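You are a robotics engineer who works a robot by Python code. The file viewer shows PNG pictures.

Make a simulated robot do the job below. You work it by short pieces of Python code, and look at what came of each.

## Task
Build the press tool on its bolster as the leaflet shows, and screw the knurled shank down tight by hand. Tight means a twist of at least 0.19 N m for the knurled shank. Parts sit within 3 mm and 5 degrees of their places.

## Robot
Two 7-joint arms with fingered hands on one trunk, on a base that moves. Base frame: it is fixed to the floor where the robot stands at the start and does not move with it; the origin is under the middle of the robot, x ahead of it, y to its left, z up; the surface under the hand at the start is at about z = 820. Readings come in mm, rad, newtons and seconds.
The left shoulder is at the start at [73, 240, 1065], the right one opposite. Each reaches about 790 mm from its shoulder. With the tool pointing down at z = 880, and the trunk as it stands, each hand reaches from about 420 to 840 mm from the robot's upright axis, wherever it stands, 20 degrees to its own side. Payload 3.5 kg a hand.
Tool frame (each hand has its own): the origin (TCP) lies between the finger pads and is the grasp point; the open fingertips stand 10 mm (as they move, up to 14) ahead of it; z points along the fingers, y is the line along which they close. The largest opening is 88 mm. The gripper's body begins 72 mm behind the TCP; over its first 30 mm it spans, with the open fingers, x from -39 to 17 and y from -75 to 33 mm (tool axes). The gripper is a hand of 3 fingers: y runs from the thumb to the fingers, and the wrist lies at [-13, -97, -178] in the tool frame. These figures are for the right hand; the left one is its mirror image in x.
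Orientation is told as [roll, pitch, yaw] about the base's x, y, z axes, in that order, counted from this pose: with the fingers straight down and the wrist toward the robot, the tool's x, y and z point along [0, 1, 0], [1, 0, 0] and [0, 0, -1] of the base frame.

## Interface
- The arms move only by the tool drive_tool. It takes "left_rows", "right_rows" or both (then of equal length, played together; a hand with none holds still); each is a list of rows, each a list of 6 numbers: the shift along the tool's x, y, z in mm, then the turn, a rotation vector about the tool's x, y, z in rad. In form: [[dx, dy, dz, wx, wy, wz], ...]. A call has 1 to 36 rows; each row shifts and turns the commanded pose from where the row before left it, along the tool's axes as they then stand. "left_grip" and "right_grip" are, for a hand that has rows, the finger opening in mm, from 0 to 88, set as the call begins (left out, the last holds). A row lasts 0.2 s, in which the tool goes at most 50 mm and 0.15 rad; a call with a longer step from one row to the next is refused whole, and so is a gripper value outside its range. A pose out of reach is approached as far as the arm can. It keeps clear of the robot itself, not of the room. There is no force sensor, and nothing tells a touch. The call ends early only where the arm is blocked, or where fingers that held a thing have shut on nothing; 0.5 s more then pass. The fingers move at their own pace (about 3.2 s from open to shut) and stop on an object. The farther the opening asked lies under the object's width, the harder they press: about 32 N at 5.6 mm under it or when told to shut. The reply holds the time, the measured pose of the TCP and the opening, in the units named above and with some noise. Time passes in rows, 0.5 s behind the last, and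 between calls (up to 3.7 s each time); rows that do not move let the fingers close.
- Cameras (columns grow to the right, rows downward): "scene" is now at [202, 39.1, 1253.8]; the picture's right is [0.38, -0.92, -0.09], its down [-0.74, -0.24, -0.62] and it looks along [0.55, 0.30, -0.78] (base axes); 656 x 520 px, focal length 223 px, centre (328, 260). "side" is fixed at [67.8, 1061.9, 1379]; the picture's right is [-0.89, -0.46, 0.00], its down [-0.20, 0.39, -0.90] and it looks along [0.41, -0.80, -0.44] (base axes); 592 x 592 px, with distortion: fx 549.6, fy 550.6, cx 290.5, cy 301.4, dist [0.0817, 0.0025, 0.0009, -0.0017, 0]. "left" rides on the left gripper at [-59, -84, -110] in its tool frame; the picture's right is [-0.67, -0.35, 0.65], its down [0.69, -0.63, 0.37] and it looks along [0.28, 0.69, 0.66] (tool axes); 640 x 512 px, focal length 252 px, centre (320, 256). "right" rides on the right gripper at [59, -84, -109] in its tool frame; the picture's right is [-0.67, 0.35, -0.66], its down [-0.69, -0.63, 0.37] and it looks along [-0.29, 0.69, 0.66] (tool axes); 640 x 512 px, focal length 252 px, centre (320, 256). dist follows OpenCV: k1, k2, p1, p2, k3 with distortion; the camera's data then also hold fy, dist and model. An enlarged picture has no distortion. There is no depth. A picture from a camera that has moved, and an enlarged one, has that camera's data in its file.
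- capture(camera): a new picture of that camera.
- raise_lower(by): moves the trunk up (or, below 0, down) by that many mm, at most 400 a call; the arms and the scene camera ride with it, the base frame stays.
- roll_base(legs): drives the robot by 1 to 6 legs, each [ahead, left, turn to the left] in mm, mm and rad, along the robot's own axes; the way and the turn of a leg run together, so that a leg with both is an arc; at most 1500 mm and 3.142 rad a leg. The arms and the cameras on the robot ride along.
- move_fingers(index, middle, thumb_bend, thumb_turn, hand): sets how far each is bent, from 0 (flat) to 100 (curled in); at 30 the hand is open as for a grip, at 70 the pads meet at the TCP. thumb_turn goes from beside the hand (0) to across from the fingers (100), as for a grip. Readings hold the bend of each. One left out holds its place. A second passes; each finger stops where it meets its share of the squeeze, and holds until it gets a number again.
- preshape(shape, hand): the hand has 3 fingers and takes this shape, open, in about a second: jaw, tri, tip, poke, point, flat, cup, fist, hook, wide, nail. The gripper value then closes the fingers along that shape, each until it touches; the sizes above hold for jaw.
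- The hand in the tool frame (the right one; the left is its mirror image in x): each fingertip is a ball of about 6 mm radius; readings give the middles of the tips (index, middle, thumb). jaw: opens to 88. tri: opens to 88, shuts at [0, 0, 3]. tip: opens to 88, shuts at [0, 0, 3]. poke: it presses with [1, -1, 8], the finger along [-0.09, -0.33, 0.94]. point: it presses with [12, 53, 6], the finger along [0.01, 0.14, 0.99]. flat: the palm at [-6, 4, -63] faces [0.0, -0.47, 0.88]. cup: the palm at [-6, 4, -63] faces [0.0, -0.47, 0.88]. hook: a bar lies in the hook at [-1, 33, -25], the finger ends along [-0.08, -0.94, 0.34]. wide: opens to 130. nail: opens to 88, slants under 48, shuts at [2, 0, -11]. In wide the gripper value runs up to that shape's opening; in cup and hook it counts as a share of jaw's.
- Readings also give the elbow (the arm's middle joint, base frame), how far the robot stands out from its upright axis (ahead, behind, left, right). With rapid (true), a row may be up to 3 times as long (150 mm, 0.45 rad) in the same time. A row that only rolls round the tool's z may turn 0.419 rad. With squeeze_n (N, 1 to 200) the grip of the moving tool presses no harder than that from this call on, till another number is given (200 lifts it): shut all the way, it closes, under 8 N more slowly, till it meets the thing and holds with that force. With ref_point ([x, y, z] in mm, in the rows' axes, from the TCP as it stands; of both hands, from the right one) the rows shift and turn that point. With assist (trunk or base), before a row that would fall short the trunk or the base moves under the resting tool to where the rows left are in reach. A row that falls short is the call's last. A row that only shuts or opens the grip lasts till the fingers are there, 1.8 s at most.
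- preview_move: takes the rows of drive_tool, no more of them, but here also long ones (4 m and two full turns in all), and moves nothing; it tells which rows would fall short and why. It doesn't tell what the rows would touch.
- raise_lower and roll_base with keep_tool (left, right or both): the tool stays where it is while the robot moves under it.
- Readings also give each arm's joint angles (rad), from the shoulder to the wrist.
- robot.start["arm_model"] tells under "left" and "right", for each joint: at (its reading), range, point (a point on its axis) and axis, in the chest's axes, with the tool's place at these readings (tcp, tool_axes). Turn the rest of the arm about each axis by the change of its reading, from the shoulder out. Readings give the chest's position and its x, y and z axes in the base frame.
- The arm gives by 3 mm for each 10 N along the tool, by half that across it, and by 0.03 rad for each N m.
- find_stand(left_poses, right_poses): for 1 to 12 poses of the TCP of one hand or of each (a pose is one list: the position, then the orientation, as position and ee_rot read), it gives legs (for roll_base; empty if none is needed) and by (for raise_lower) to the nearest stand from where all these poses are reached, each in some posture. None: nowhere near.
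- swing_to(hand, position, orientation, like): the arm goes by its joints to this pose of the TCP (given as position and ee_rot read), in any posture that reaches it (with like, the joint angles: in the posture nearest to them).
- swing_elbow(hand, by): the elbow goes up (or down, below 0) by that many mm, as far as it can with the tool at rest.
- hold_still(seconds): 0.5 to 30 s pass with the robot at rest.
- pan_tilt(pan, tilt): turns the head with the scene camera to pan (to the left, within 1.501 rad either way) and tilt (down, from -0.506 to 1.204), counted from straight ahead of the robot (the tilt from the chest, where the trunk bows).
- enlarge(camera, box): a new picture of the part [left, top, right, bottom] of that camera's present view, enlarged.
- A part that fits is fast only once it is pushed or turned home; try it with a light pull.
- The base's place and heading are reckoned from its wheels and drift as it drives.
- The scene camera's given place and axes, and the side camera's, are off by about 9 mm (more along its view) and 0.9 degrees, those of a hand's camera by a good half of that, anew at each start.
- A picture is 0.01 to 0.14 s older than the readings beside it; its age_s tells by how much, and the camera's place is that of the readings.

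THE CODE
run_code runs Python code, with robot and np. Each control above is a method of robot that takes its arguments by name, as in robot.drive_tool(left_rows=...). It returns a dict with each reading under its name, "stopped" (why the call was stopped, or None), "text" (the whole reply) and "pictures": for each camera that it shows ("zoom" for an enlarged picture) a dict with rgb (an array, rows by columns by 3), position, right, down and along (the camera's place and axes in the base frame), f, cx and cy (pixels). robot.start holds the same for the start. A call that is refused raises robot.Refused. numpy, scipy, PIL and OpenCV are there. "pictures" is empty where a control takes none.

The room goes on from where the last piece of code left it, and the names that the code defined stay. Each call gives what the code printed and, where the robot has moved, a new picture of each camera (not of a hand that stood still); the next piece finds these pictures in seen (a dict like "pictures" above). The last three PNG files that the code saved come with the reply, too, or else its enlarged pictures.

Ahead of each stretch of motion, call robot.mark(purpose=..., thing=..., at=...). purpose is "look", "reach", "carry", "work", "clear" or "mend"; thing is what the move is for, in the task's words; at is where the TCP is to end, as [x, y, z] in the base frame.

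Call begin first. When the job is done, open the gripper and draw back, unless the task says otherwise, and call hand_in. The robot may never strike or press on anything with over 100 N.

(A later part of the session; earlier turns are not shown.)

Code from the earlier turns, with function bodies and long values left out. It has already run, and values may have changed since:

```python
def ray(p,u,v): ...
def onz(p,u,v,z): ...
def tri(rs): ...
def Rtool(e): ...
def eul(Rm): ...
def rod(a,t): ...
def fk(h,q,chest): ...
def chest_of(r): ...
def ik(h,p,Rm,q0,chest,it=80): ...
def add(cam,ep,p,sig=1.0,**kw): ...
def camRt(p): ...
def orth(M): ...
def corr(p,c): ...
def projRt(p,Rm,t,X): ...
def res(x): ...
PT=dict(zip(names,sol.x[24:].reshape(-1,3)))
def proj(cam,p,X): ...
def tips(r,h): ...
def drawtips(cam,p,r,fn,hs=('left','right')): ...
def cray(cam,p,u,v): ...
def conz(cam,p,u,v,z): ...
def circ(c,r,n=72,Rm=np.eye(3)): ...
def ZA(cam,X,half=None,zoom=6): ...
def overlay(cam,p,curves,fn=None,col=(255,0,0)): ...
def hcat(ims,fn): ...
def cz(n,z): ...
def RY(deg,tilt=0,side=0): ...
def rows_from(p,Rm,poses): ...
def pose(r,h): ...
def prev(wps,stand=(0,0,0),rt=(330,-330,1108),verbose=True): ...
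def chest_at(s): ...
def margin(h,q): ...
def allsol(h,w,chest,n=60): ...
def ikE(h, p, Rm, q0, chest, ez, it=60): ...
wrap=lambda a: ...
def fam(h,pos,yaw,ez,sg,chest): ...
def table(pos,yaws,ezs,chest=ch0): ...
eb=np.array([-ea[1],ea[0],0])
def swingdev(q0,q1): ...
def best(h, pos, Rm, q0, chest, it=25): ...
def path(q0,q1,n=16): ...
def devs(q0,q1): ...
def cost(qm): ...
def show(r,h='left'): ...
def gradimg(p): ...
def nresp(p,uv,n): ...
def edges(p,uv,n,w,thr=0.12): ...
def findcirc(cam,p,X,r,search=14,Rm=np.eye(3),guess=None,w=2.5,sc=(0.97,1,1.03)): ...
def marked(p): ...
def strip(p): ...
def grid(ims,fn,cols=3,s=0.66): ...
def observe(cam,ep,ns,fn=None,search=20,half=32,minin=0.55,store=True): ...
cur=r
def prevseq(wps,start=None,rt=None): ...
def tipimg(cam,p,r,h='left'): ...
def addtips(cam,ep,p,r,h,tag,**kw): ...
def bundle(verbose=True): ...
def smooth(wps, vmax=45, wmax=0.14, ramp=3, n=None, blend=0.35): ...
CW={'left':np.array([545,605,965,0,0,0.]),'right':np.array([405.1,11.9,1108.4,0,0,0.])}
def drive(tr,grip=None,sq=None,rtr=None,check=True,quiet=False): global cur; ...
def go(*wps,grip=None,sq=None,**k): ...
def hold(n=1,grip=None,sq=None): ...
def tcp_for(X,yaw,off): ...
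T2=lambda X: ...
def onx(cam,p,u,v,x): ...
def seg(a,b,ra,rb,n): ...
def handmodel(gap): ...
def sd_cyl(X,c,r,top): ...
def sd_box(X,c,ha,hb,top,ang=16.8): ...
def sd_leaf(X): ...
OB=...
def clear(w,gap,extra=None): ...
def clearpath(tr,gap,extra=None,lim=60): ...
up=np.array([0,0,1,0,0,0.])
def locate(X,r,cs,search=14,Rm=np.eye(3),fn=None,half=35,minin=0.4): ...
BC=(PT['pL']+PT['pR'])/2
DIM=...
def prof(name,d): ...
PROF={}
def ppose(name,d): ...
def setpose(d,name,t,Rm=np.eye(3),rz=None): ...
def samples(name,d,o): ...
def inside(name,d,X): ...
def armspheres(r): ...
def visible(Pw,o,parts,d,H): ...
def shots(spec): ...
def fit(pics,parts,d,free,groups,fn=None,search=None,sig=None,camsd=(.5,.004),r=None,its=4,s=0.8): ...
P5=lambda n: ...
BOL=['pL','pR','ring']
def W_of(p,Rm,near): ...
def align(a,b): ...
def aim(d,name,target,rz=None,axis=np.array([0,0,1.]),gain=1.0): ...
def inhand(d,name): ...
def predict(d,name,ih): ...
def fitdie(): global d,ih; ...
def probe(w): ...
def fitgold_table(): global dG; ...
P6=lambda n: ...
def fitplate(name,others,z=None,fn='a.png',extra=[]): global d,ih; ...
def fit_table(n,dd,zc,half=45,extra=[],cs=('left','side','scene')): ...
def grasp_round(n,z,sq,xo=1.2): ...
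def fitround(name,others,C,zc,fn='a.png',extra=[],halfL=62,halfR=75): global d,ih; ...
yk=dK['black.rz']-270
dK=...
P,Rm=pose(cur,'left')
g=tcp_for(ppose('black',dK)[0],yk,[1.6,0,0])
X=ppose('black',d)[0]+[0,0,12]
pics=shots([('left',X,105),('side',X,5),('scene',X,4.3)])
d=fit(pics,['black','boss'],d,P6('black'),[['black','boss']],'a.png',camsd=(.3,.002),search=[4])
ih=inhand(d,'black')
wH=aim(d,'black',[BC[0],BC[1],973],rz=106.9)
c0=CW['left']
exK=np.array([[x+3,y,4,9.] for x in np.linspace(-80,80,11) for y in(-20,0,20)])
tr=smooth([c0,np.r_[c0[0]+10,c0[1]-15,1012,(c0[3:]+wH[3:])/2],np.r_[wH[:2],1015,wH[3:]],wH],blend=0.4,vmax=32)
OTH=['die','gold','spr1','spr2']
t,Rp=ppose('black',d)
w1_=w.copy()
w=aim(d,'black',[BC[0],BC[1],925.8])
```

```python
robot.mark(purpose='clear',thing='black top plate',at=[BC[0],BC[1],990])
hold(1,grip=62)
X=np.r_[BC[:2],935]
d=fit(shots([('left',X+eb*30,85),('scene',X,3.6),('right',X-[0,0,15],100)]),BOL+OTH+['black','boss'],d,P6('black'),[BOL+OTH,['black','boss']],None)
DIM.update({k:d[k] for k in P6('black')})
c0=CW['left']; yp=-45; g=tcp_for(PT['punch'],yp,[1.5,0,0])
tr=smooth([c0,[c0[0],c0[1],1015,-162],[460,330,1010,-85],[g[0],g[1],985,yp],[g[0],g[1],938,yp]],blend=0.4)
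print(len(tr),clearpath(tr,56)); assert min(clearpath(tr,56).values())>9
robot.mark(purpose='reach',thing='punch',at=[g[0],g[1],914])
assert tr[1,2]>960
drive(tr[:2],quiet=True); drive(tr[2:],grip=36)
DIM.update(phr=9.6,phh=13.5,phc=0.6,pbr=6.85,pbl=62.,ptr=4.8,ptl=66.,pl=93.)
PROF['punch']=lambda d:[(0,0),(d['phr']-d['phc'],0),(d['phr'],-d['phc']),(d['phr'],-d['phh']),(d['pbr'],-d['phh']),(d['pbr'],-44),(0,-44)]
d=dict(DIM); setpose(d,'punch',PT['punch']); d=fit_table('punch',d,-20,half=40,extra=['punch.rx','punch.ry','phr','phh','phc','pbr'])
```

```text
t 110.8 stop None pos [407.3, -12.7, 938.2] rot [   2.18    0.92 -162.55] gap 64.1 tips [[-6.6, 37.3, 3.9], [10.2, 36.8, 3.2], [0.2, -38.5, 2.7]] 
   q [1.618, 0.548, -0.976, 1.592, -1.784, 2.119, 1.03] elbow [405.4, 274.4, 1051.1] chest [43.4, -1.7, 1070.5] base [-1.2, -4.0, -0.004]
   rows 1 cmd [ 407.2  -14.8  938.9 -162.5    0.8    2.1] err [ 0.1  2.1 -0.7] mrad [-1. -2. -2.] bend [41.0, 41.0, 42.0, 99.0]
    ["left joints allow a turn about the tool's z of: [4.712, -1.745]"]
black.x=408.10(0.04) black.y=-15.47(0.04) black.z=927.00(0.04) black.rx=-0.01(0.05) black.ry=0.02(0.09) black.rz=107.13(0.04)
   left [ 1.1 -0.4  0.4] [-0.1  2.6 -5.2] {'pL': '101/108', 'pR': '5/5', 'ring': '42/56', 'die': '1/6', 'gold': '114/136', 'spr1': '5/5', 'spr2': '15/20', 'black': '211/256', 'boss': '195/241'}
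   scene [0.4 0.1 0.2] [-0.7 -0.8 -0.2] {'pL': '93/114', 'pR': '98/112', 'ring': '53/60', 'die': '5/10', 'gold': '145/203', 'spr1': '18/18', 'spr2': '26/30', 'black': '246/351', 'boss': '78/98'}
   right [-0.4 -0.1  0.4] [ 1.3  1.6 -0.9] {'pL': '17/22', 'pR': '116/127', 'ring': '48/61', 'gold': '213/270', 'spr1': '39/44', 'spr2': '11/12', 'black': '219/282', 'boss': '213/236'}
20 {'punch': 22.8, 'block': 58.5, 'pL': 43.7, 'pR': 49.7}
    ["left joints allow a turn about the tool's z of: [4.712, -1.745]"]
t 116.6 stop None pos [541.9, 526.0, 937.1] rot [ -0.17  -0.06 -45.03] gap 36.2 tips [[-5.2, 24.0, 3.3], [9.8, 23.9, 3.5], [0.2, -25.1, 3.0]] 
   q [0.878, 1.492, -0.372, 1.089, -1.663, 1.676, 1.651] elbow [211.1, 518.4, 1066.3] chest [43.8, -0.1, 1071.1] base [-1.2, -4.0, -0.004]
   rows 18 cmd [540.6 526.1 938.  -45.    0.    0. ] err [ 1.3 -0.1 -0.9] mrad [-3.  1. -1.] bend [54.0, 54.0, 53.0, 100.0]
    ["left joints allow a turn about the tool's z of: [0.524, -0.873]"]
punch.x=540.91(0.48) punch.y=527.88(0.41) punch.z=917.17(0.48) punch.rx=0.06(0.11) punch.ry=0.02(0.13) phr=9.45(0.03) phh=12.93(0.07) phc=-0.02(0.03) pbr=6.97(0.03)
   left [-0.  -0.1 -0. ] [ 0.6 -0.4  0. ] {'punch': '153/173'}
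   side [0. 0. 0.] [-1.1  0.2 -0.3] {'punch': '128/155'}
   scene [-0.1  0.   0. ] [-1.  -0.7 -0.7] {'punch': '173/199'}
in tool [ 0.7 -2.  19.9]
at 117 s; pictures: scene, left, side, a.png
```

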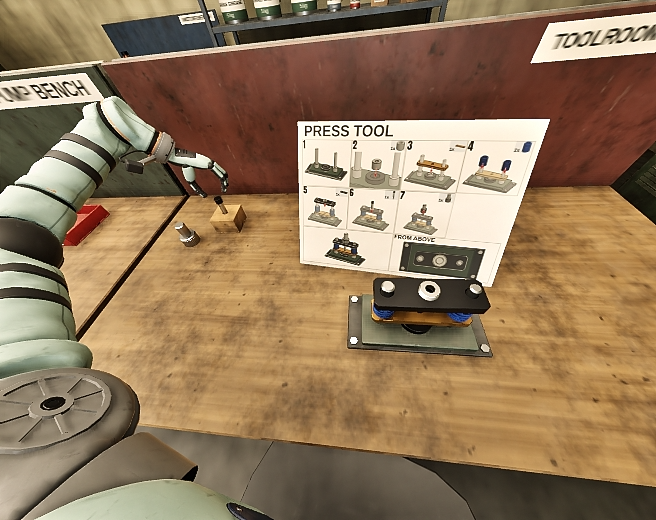

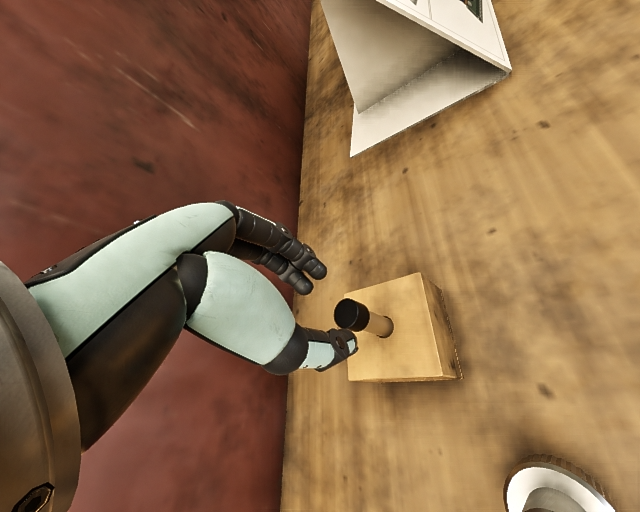

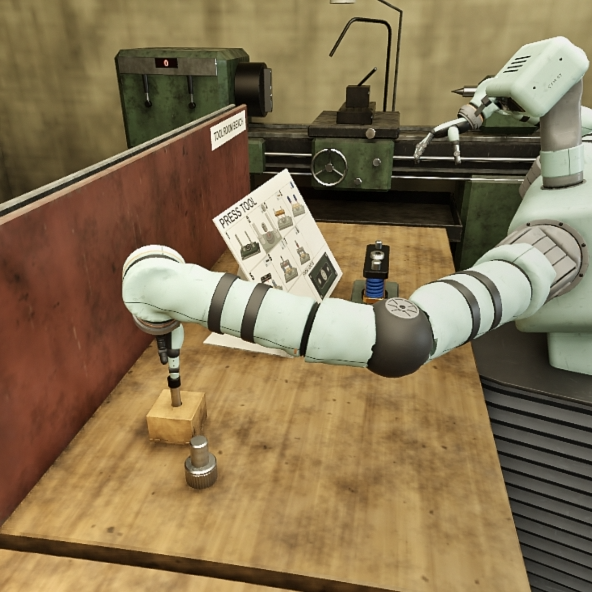

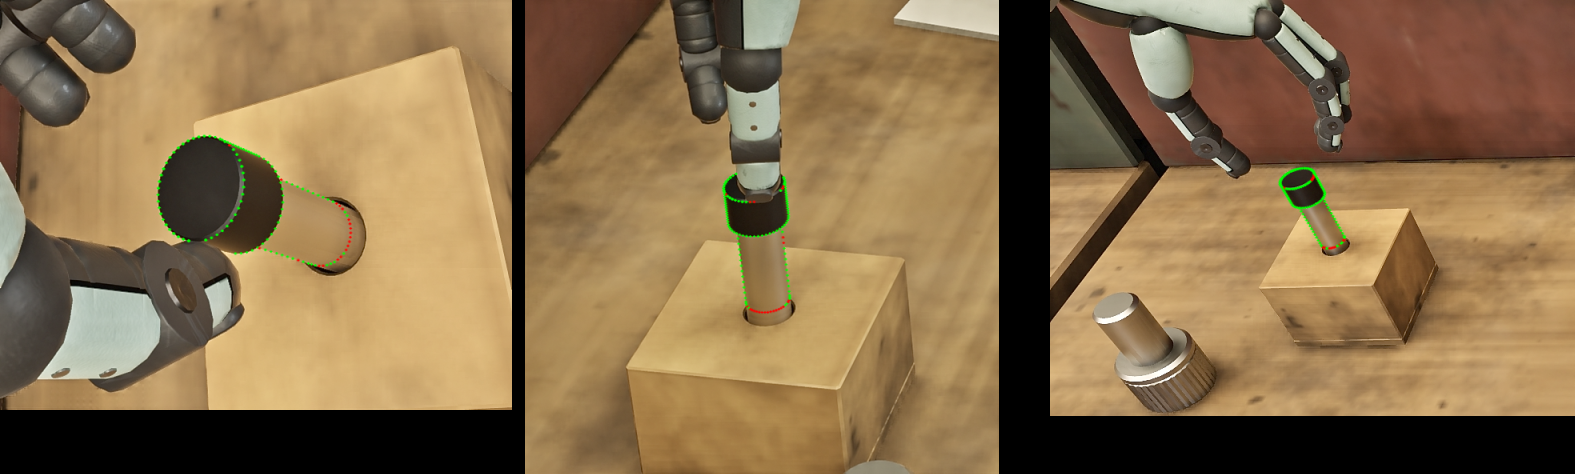

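```python
DIM.update(phr=9.5,phh=13.7,phc=0.7,pbr=6.97); d.update({k:DIM[k] for k in('phr','phh','phc','pbr')}); d['punch.z']+=0.6
c0=CW['left']; go([c0[0]-0.3,c0[1]+0.3,914.5,yp],vmax=9,ramp=2)
hold(1,grip=0,sq=14)
X=ppose('punch',d)[0]-[0,0,20]
d=fit(shots([('left',X,40),('side',X,6),('scene',X,6)]),['punch'],d,P5('punch'),[['punch']],'b.png',camsd=(.3,.002)); ih=inhand(d,'punch'); print(ih[0])
assert 5<cur['left_finger_gap']<20
robot.mark(purpose='carry',thing='punch',at=[BC[0],BC[1],964])
t,Rp=ppose('punch',d); go(CW['left']+np.r_[Rp[:2,2]*20,62,0,0,0],vmax=12,ramp=2)
d=predict(d,'punch',ih); X=ppose('punch',d)[0]-[0,0,45]
pp=shots([('left',X,50),('side',X,6),('scene',X,6)])
d=fit(pp,['punch'],d,P5('punch'),[['punch']],'a.png',camsd=(.3,.002)); ih=inhand(d,'punch'); print(ih[0])
```

```text
t 117.8 stop None pos [542.1, 526.7, 914.0] rot [ -0.29  -0.17 -45.03] gap 36.2 tips [[-5.2, 24.0, 3.3], [9.8, 23.9, 3.5], [0.2, -25.1, 3.0]] 
   q [0.822, 1.471, -0.356, 1.098, -1.644, 1.623, 1.651] elbow [205.9, 519.4, 1056.6] chest [43.7, -0.0, 1071.1] base [-1.2, -4.0, -0.004]
   rows 5 cmd [540.3 526.4 914.5 -45.    0.    0. ] err [ 1.8  0.3 -0.5] mrad [-6.  1. -1.] bend [54.0, 54.0, 53.0, 100.0]
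    ["left joints allow a turn about the tool's z of: [0.524, -0.873]"]
t 119.7 stop None pos [542.0, 526.7, 914.1] rot [ -0.17  -0.06 -45.03] gap 11.3 tips [[-4.9, 12.8, 2.8], [8.5, 9.2, 3.8], [-1.6, -12.6, 1.7]] 
   q [0.822, 1.471, -0.358, 1.098, -1.644, 1.623, 1.651] elbow [205.9, 519.4, 1056.6] chest [43.7, -0.1, 1071.1] base [-1.2, -4.0, -0.004]
   rows 1 cmd [540.3 526.4 914.5 -45.    0.    0. ] err [ 1.7  0.3 -0.4] mrad [-3.  1. -1.] bend [64.0, 67.0, 64.0, 100.0]
    ["left joints allow a turn about the tool's z of: [0.524, -0.873]"]
punch.x=540.17(0.40) punch.y=525.76(0.40) punch.z=918.95(0.39) punch.rx=0.82(0.13) punch.ry=-0.03(0.13)
   left [-0. -0.  0.] [ 0.2  0.1 -0.1] {'punch': '100/150'}
   side [ 0. -0. -0.] [ 0.3  1.  -0.4] {'punch': '74/99'}
   scene [-0.  0.  0.] [-0.2 -0.9 -0.5] {'punch': '140/175'}
[-1.971 -0.622 -4.849]
t 121.4 stop None pos [541.4, 527.1, 976.4] rot [ -0.29  -0.06 -45.03] gap 11.5 tips [[-4.5, 12.1, 3.4], [9.6, 7.8, 2.4], [-1.6, -12.6, 1.7]] 
   q [1.002, 1.522, -0.426, 1.047, -1.7, 1.775, 1.628] elbow [217.0, 516.7, 1087.0] chest [43.9, -0.0, 1071.1] base [-1.2, -4.0, -0.004]
   rows 7 cmd [540.2 526.1 976.5 -45.    0.    0. ] err [ 1.2  1.  -0.1] mrad [-4.  3. -1.] bend [65.0, 68.0, 63.0, 100.0]
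    ["left joints allow a turn about the tool's z of: [0.524, -0.873]"]
punch.x=540.76(0.41) punch.y=526.96(0.40) punch.z=980.81(0.42) punch.rx=0.14(0.13) punch.ry=0.79(0.15)
   left [-0.  0.  0.] [-0.2  0.2 -0. ] {'punch': '95/143'}
   side [ 0.  0. -0.] [-0.3  0.8  0.1] {'punch': '84/106'}
   scene [ 0.  0. -0.] [-0.4  0.5 -0.6] {'punch': '141/170'}
[-0.57  -0.352 -4.407]
at 121 s; pictures: scene, left, side, b.png, a.png
```

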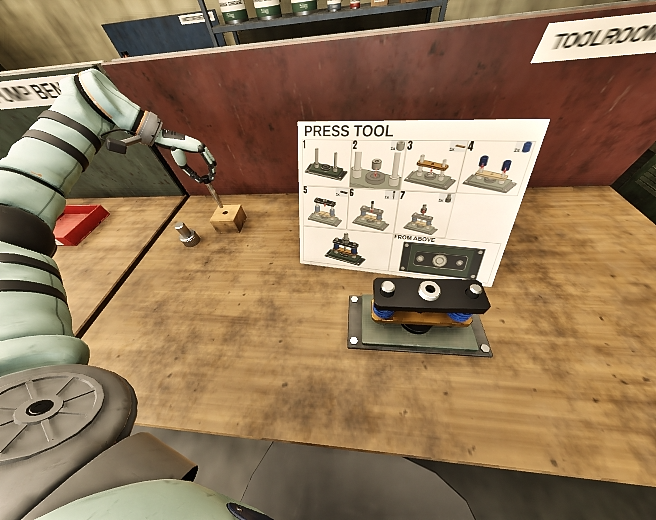

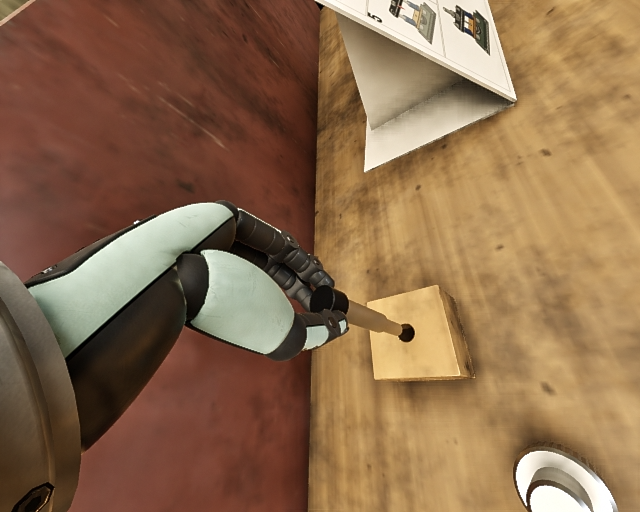

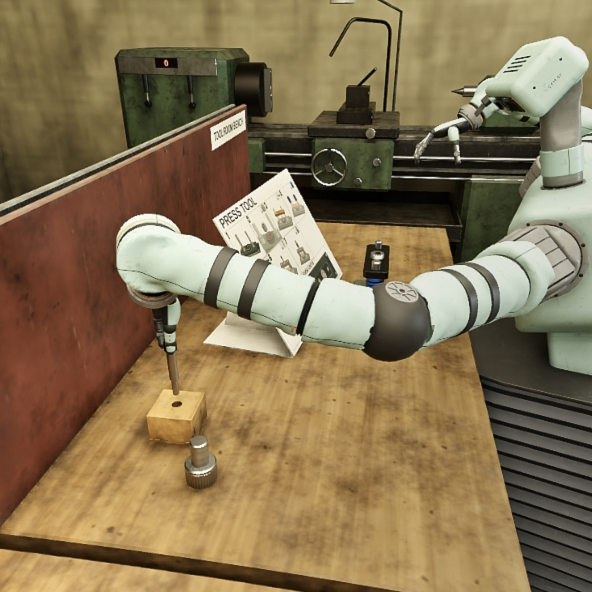

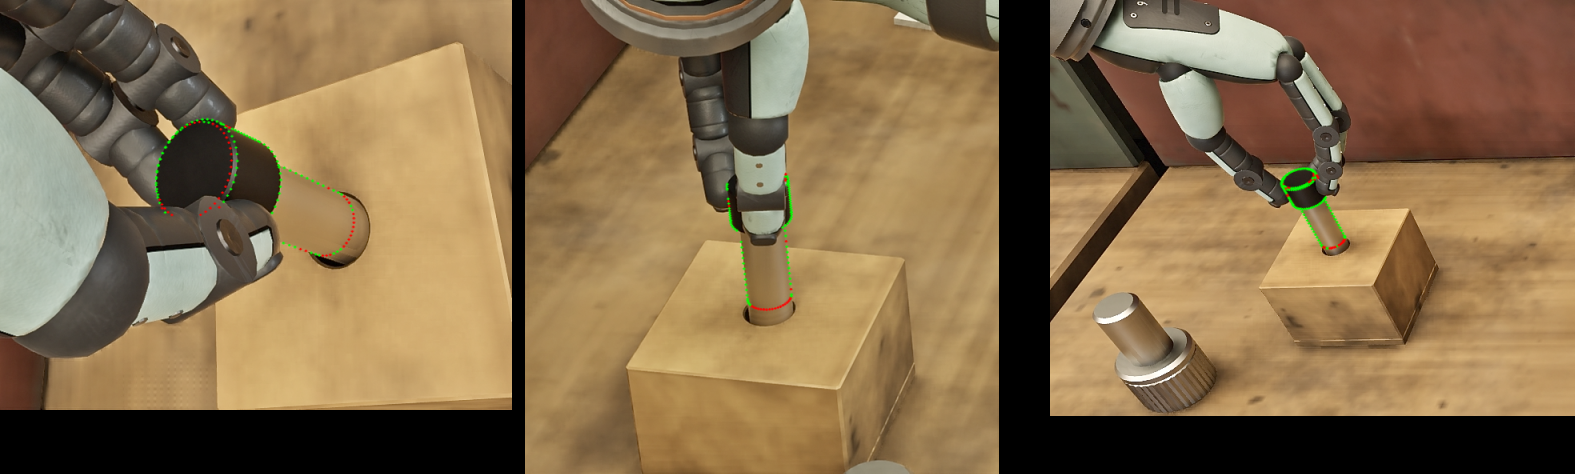

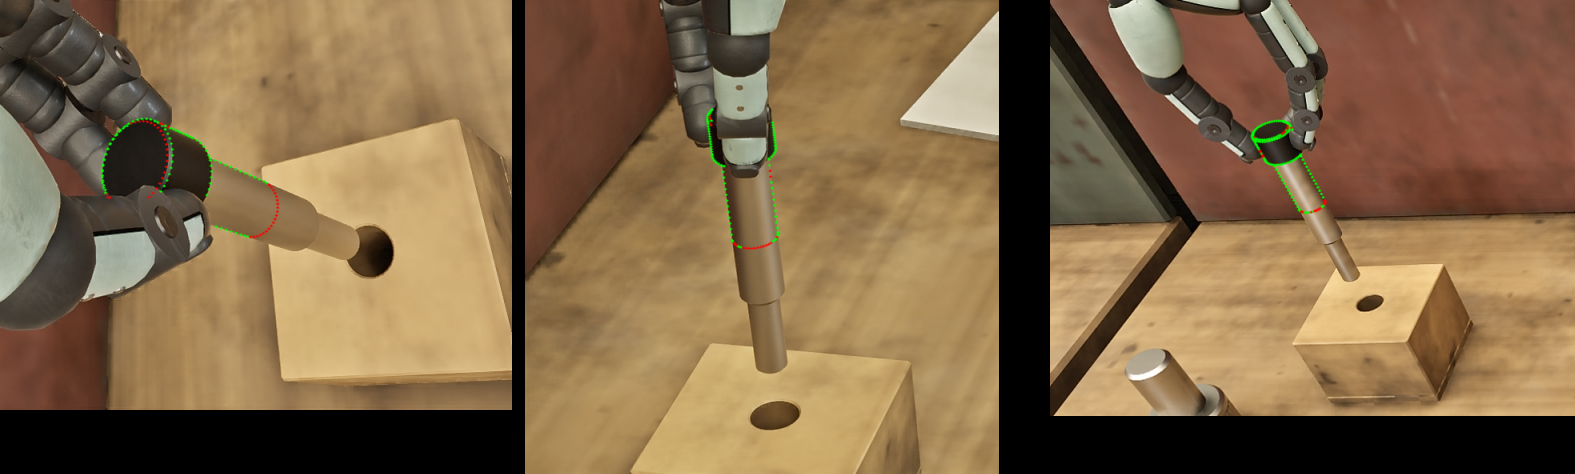

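```python
PROF['punch']=lambda d:[(0,0),(d['phr']-d['phc'],0),(d['phr'],-d['phc']),(d['phr'],-d['phh']),(d['pbr'],-d['phh']),(d['pbr'],-d['pbl']),(d['ptr'],-d['pbl']-0.6),(d['ptr'],-d['pl']),(0,-d['pl'])]
d.update(pbl=65.,pl=93.5,ptr=4.95)
pp+=shots([('side',ppose('punch',d)[0]-[0,0,70],8)])
d=fit(pp,['punch'],d,P5('punch')+['pbl','pl','ptr','pbr','phh','phc'],[['punch']],'b.png',camsd=(.3,.002),sig=dict(pbl=3,pl=3),its=6); ih=inhand(d,'punch')
DIM.update({k:d[k] for k in('pbl','pl','ptr','pbr','phh','phc')})
OB.pop('punch'); BO=np.array([DIM['black.x'],DIM['black.y']])
yq=-128; c0=CW['left']; wH=np.r_[np.r_[BO[0]-.3,BO[1]-1.2,953+11+DIM['pl']]-RY(yq)@ih[0],yq,0,0]
exU=np.array([[0,0,z,7.] for z in(20,40,60,83)])
tr=smooth([c0,[c0[0]-25,c0[1]-50,1040,c0[3]-8],[425,170,1085,-108],[wH[0],wH[1],1082,yq],wH],blend=0.4,vmax=38)
print(wH,len(tr),clearpath(tr,20,exU),prevseq([list(w) for w in tr[1::2]]+[list(wH)]+probe(wH)+[list(wH-up*95)]))
```

```text
punch.x=540.84(0.43) punch.y=526.96(0.36) punch.z=980.54(0.38) punch.rx=0.17(0.07) punch.ry=0.85(0.09) pbl=64.03(0.11) pl=91.39(0.13) ptr=4.96(0.03) pbr=6.97(0.02) phh=13.45(0.08) phc=0.52(0.04)
   left [-0.  0.  0.] [-0.3  0.3  0.1] {'punch': '176/191'}
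   side [ 0.  0. -0.] [-0.2  0.8  0.3] {'punch': '147/158'}
   scene [ 0.  0. -0.] [-0.5  0.5 -0.6] {'punch': '198/223'}
   side [ 0.  0. -0.] [-0.2  0.8  0.3] {'punch': '131/134'}
[ 408.03   -17.212 1051.243 -128.       0.       0.   ] 19 {'block': 25.3, 'pL': 35.1, 'pR': 46.3} ['every row is in reach']
at 121 s; pictures: scene, side, b.png
```

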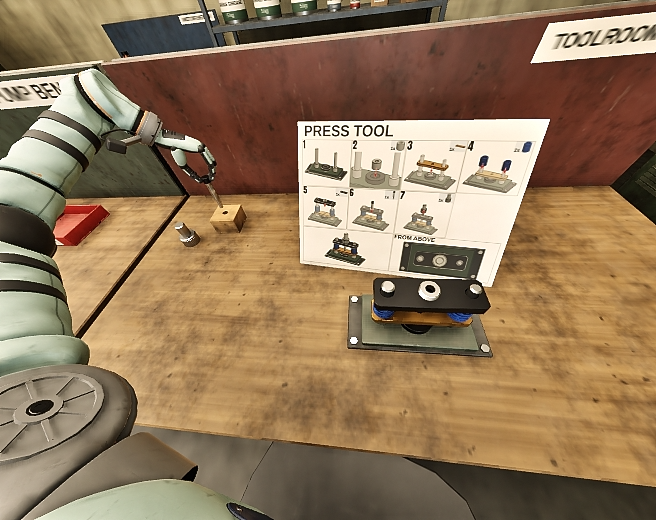

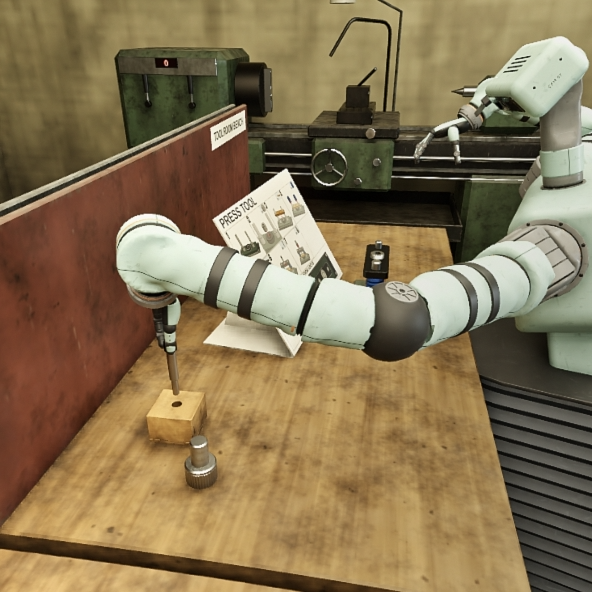

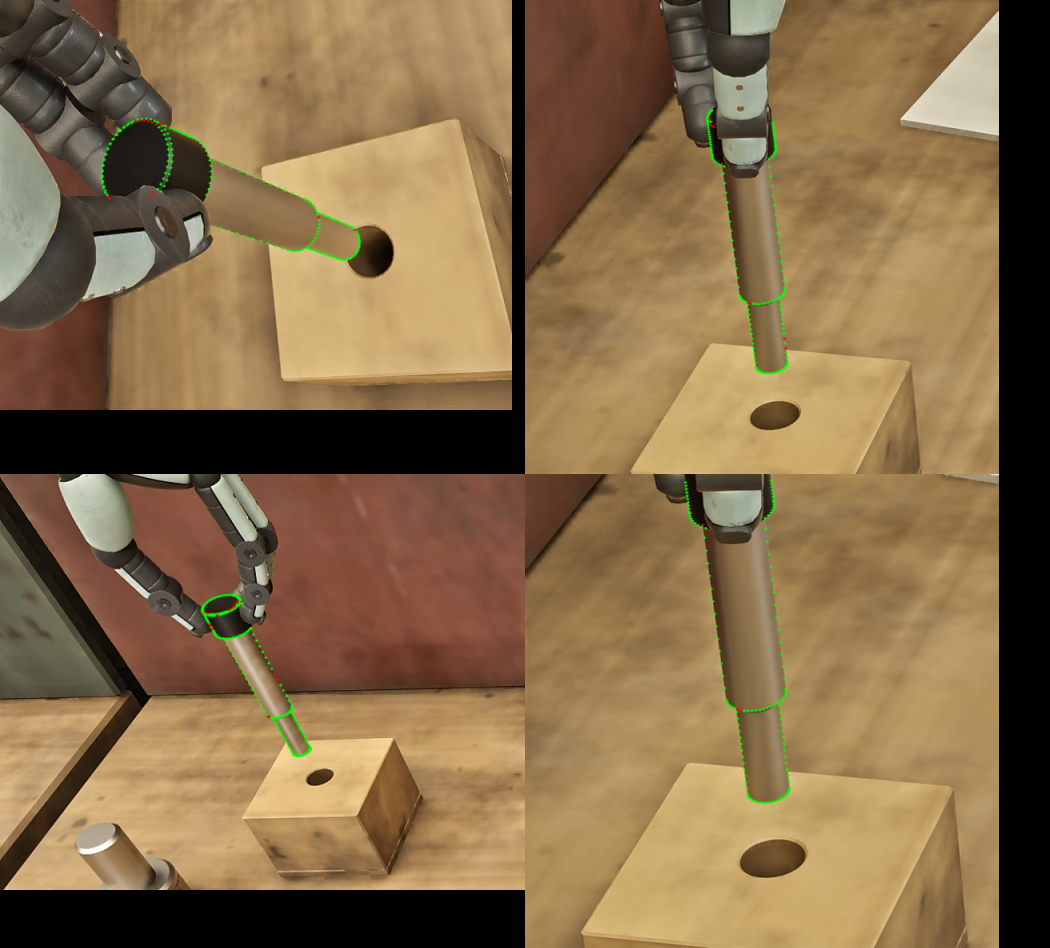

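```python
drive(tr)
OTH2=OTH+['black','boss']
def fitpunch(fn='a.png',search=4):
    global d,ih
    d=predict(d,'punch',ih); zt=d['punch.z']; X=np.r_[BO,(zt+945)/2]
    pics=shots([('left',X-[0,0,8],60),('scene',X,3.3),('scene',np.r_[BO,958],6),('right',X,85),('right',np.r_[BO,955],48)])
    d=fit(pics,BOL+OTH2+['punch'],d,P5('punch'),[BOL+OTH2,['punch']],fn,s=0.8,search=[2.5,search],its=5); ih=inhand(d,'punch')
    t,Rp=ppose('punch',d); o=np.r_[BO,0]; print('head',(t-o).round(2),'step',(t-Rp[:,2]*d['pbl']-o).round(2),'tip',(t-Rp[:,2]*d['pl']-o).round(2),'inhand',ih[0].round(2))
fitpunch()
```

```text
t 126.3 stop None pos [407.6, -15.6, 1048.8] rot [  -0.06   -0.06 -128.11] gap 11.4 tips [[-4.5, 12.1, 3.4], [9.6, 7.8, 2.4], [-1.6, -12.6, 1.7]] 
   q [1.695, 0.634, -0.738, 1.665, -1.721, 1.981, 1.775] elbow [401.6, 290.1, 1087.4] chest [43.3, -1.2, 1071.5] base [-1.2, -4.0, -0.004]
   rows 19 cmd [ 408.   -17.2 1051.2 -128.     0.     0. ] err [-0.4  1.6 -2.4] mrad [-0.  1. -2.] bend [65.0, 68.0, 63.0, 100.0]
    ["left joints allow a turn about the tool's z of: [5.061, -1.396]"]
punch.x=408.27(0.05) punch.y=-14.24(0.06) punch.z=1053.74(0.04) punch.rx=0.75(0.04) punch.ry=-0.00(0.04)
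   left [ 0.5  0.  -1.1] [-0.4  1.4 -1.7] {'pL': '38/39', 'pR': '8/10', 'ring': '29/40', 'black': '137/215', 'boss': '179/205', 'punch': '171/185'}
   scene [0.4 0.4 0.3] [ 0.2 -0.8 -0.5] {'pL': '92/114', 'pR': '95/112', 'ring': '44/60', 'die': '6/10', 'gold': '161/223', 'spr1': '22/23', 'spr2': '30/30', 'black': '284/409', 'boss': '185/208', 'punch': '189/234'}
   scene [0.4 0.4 0.3] [ 0.2 -0.8 -0.5] {'pL': '99/113', 'pR': '101/112', 'ring': '25/33', 'die': '5/10', 'gold': '143/167', 'spr1': '18/23', 'spr2': '9/15', 'black': '268/330', 'boss': '170/208', 'punch': '150/170'}
   right [ 0.   0.  -1.1] [ 2.7  1.1 -1.1] {'pL': '83/90', 'pR': '87/94', 'gold': '97/133', 'spr1': '18/22', 'spr2': '25/27', 'black': '298/373', 'boss': '208/232', 'punch': '90/99'}
   right [ 0.   0.  -1.1] [ 2.7  1.1 -1.1] {'pL': '29/34', 'pR': '34/36', 'gold': '26/33', 'spr2': '10/17', 'black': '145/181', 'boss': '178/232', 'punch': '74/87'}
head [   0.17    1.23 1053.74] step [  0.17   2.07 989.71] tip [  0.17   2.43 962.36] inhand [-0.32 -1.48 -4.94]
at 126 s; pictures: scene, left, side, a.png
```

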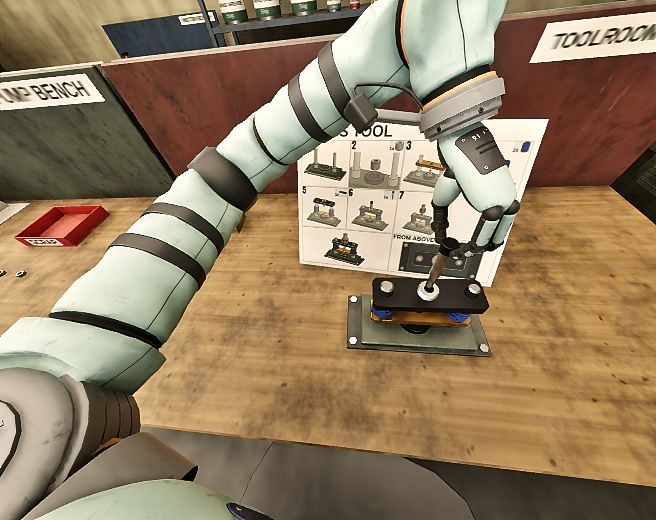

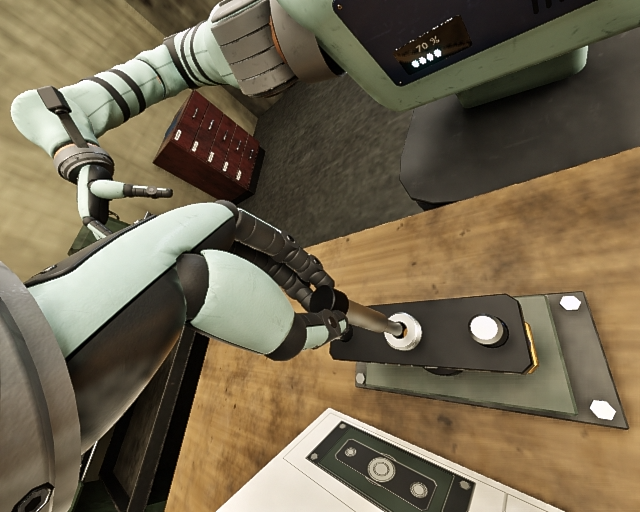

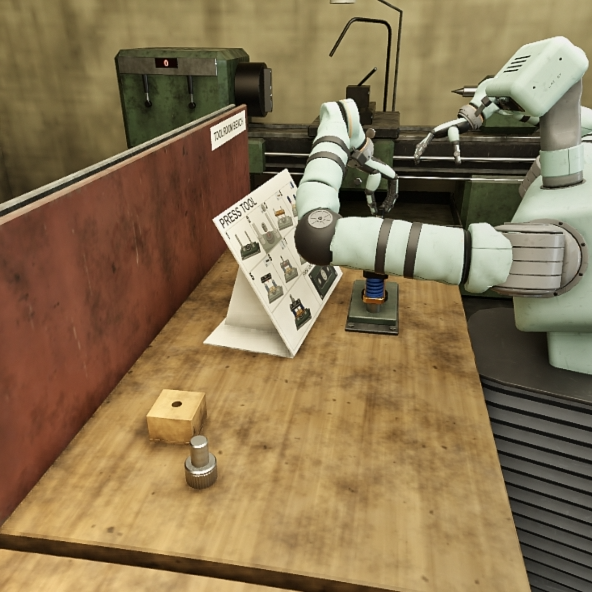

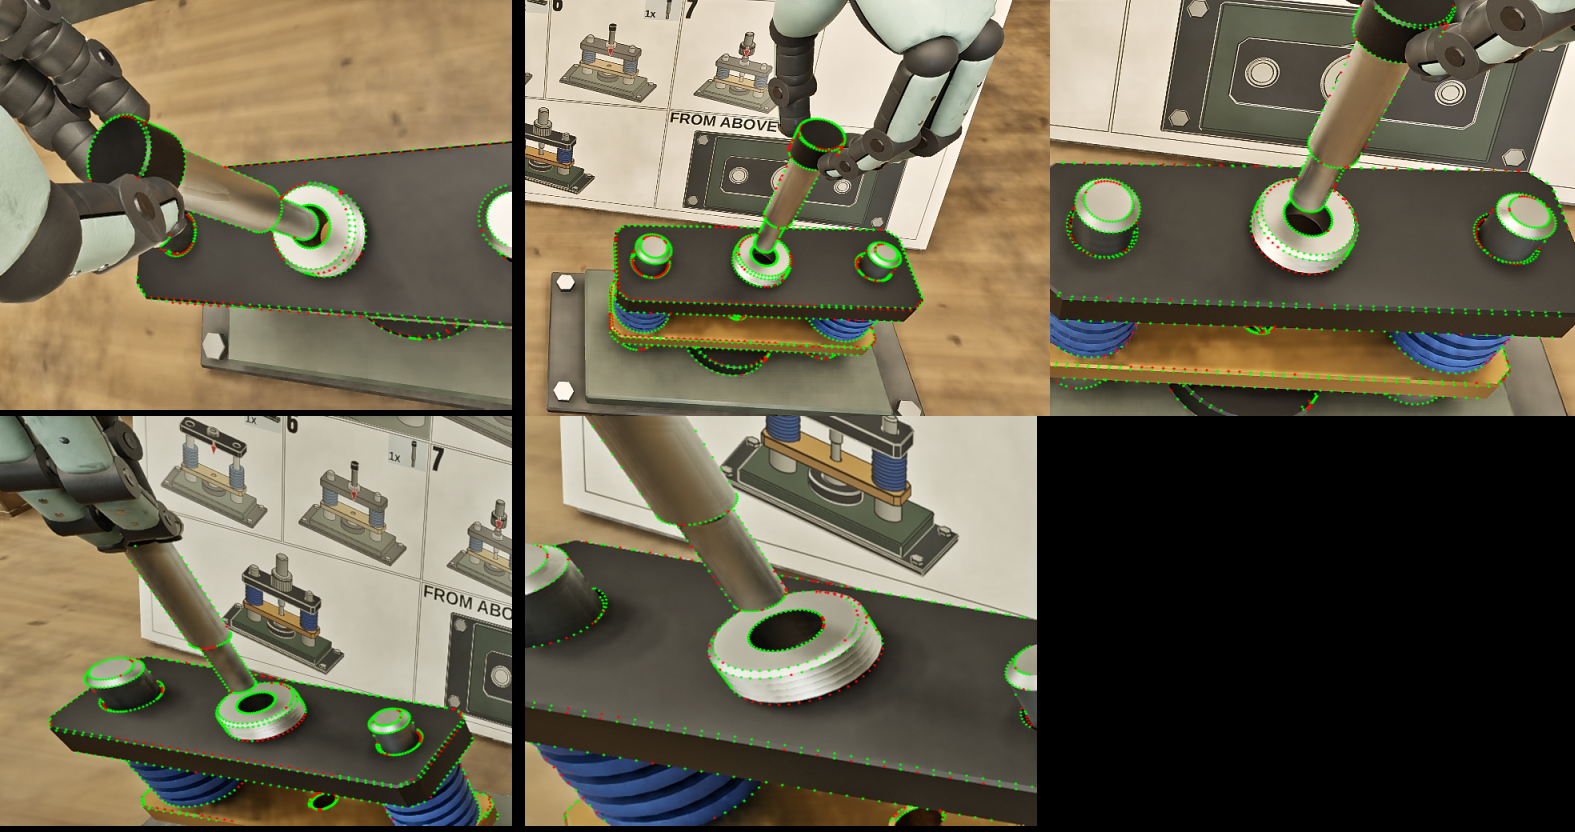

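```python
w=aim(d,'punch',[BO[0],BO[1],1021.5]); w1_=w.copy(); w1_[2]=CW['left'][2]-6
drive(np.vstack([(CW['left']+w1_)/2,np.linspace(w1_,w,6)])); fitpunch()
```

```text
t 128.0 stop None pos [408.8, -16.3, 1018.9] rot [   0.4    -0.46 -128.11] gap 11.4 tips [[-4.5, 12.1, 3.4], [9.6, 7.8, 2.4], [-1.6, -12.6, 1.7]] 
   q [1.623, 0.634, -0.754, 1.714, -1.744, 1.923, 1.784] elbow [401.5, 299.9, 1065.3] chest [43.4, -1.2, 1071.5] base [-1.2, -4.0, -0.004]
   rows 7 cmd [ 407.9  -18.5 1019.  -128.    -0.6    0.5] err [ 0.9  2.2 -0.1] mrad [ 3. -1. -2.] bend [65.0, 68.0, 63.0, 100.0]
    ["left joints allow a turn about the tool's z of: [5.236, -1.222]"]
punch.x=408.40(0.04) punch.y=-15.10(0.05) punch.z=1023.02(0.04) punch.rx=0.12(0.05) punch.ry=-0.14(0.05)
   left [-0.6  1.2 -0.6] [-1.3  0.1 -2.7] {'pL': '45/46', 'ring': '33/41', 'black': '99/161', 'boss': '161/184', 'punch': '137/155'}
   scene [0.4 0.3 0.3] [-0.1 -0.7 -0.5] {'pL': '87/114', 'pR': '99/112', 'ring': '44/60', 'die': '7/10', 'gold': '160/223', 'spr1': '23/23', 'spr2': '30/30', 'black': '300/406', 'boss': '161/189', 'punch': '142/191'}
   scene [0.4 0.3 0.3] [-0.1 -0.7 -0.5] {'pL': '98/113', 'pR': '100/112', 'ring': '26/33', 'die': '6/10', 'gold': '137/167', 'spr1': '19/23', 'spr2': '9/15', 'black': '264/327', 'boss': '152/189', 'punch': '173/191'}
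   right [ 0.  -0.2 -1.2] [ 2.4  1.4 -1.3] {'pL': '92/102', 'pR': '89/97', 'gold': '137/193', 'spr1': '28/33', 'spr2': '26/27', 'black': '304/370', 'boss': '162/201', 'punch': '45/59'}
   right [ 0.  -0.2 -1.2] [ 2.4  1.4 -1.3] {'pL': '29/34', 'pR': '35/36', 'gold': '26/33', 'spr2': '11/17', 'black': '139/179', 'boss': '150/201', 'punch': '46/58'}
head [   0.29    0.36 1023.02] step [  0.45   0.5  958.99] tip [  0.51   0.55 931.64] inhand [-1.03 -0.66 -4.14]
at 128 s; pictures: scene, left, side, a.png
```

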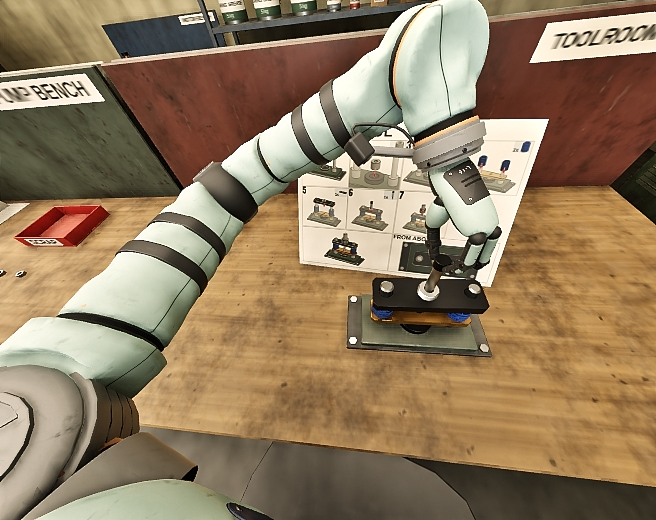

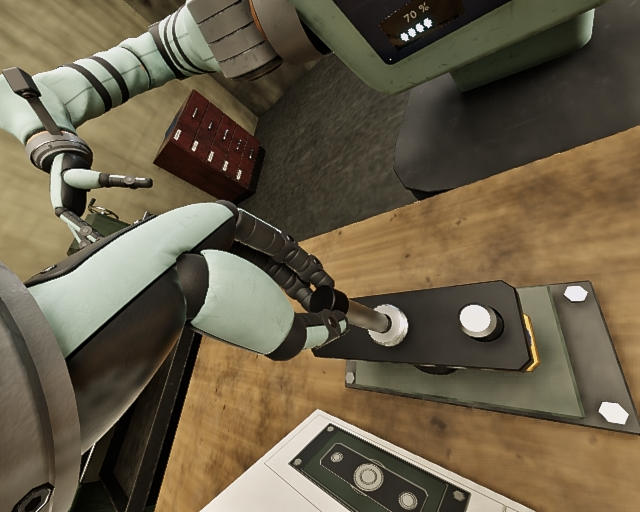

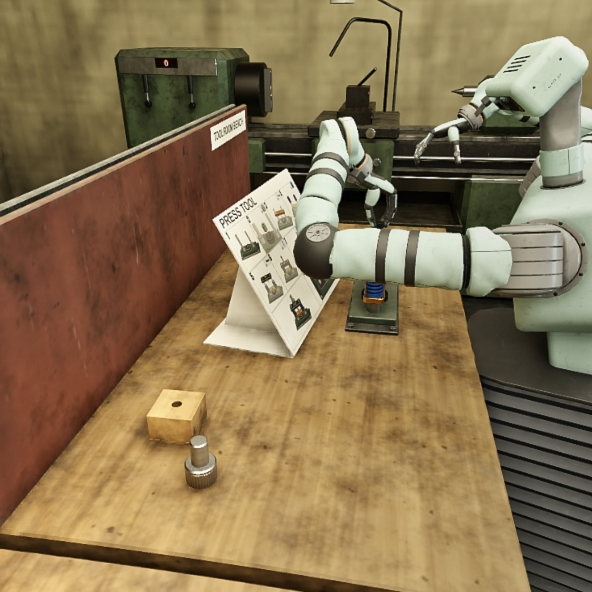

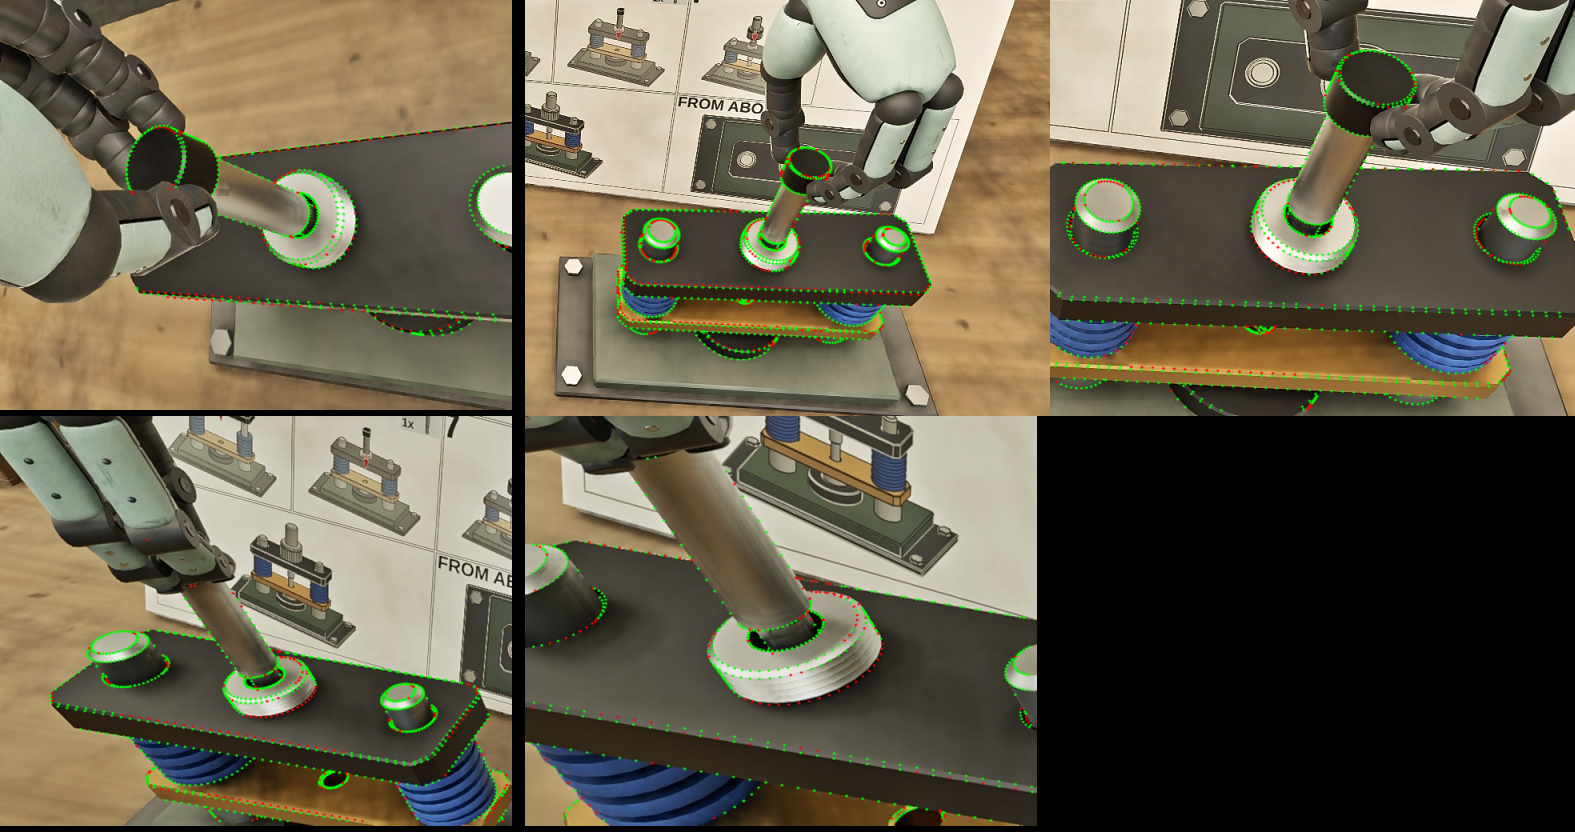

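```python
w=aim(d,'punch',[BO[0]-0.15,BO[1]-0.15,1012.8],gain=0); w1_=w.copy(); w1_[2]=CW['left'][2]-3
drive(np.linspace(w1_,w,4)); fitpunch()
```

```text
t 129.1 stop None pos [408.8, -15.3, 1007.9] rot [   0.29   -0.46 -128.11] gap 11.4 tips [[-4.5, 12.1, 3.4], [9.8, 6.6, 2.8], [-1.6, -12.6, 1.7]] 
   q [1.6, 0.623, -0.749, 1.724, -1.768, 1.925, 1.782] elbow [397.8, 299.7, 1056.4] chest [45.8, -1.6, 1069.6] base [-1.2, -4.0, -0.004]
   rows 4 cmd [ 407.4  -19.  1008.8 -128.    -0.6    0.5] err [ 1.4  3.7 -0.9] mrad [ 4.  1. -2.] bend [65.0, 69.0, 63.0, 100.0]
    ["left joints allow a turn about the tool's z of: [5.236, -1.222]"]
punch.x=408.67(0.05) punch.y=-15.52(0.05) punch.z=1012.81(0.07) punch.rx=-0.11(0.08) punch.ry=0.18(0.08)
   left [-0.4  0.2 -1. ] [-1.9  1.3 -1.3] {'pL': '53/55', 'pR': '0/4', 'ring': '34/42', 'black': '99/167', 'boss': '133/174', 'punch': '104/125'}
   scene [0.5 0.3 0.1] [-0.1 -1.  -0.5] {'pL': '86/114', 'pR': '99/112', 'ring': '45/60', 'die': '5/10', 'gold': '161/222', 'spr1': '22/23', 'spr2': '28/30', 'black': '266/387', 'boss': '156/183', 'punch': '109/156'}
   scene [0.5 0.3 0.1] [-0.1 -1.  -0.5] {'pL': '98/112', 'pR': '101/112', 'ring': '25/32', 'die': '7/10', 'gold': '132/165', 'spr1': '18/23', 'spr2': '12/15', 'black': '246/307', 'boss': '132/183', 'punch': '126/156'}
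   right [ 0.1 -0.2 -1.1] [ 2.1  1.1 -1.3] {'pL': '93/109', 'pR': '87/95', 'ring': '3/4', 'gold': '156/210', 'spr1': '39/44', 'spr2': '24/27', 'black': '299/369', 'boss': '141/175', 'punch': '22/24'}
   right [ 0.1 -0.2 -1.1] [ 2.1  1.1 -1.3] {'pL': '30/34', 'pR': '37/39', 'gold': '27/33', 'spr2': '12/17', 'black': '143/178', 'boss': '113/175', 'punch': '19/23'}
head [   0.57   -0.06 1012.81] step [  0.37  -0.18 948.78] tip [  0.28  -0.23 921.43] inhand [ 0.06  0.29 -4.91]
at 129 s; pictures: scene, left, side, a.png
```

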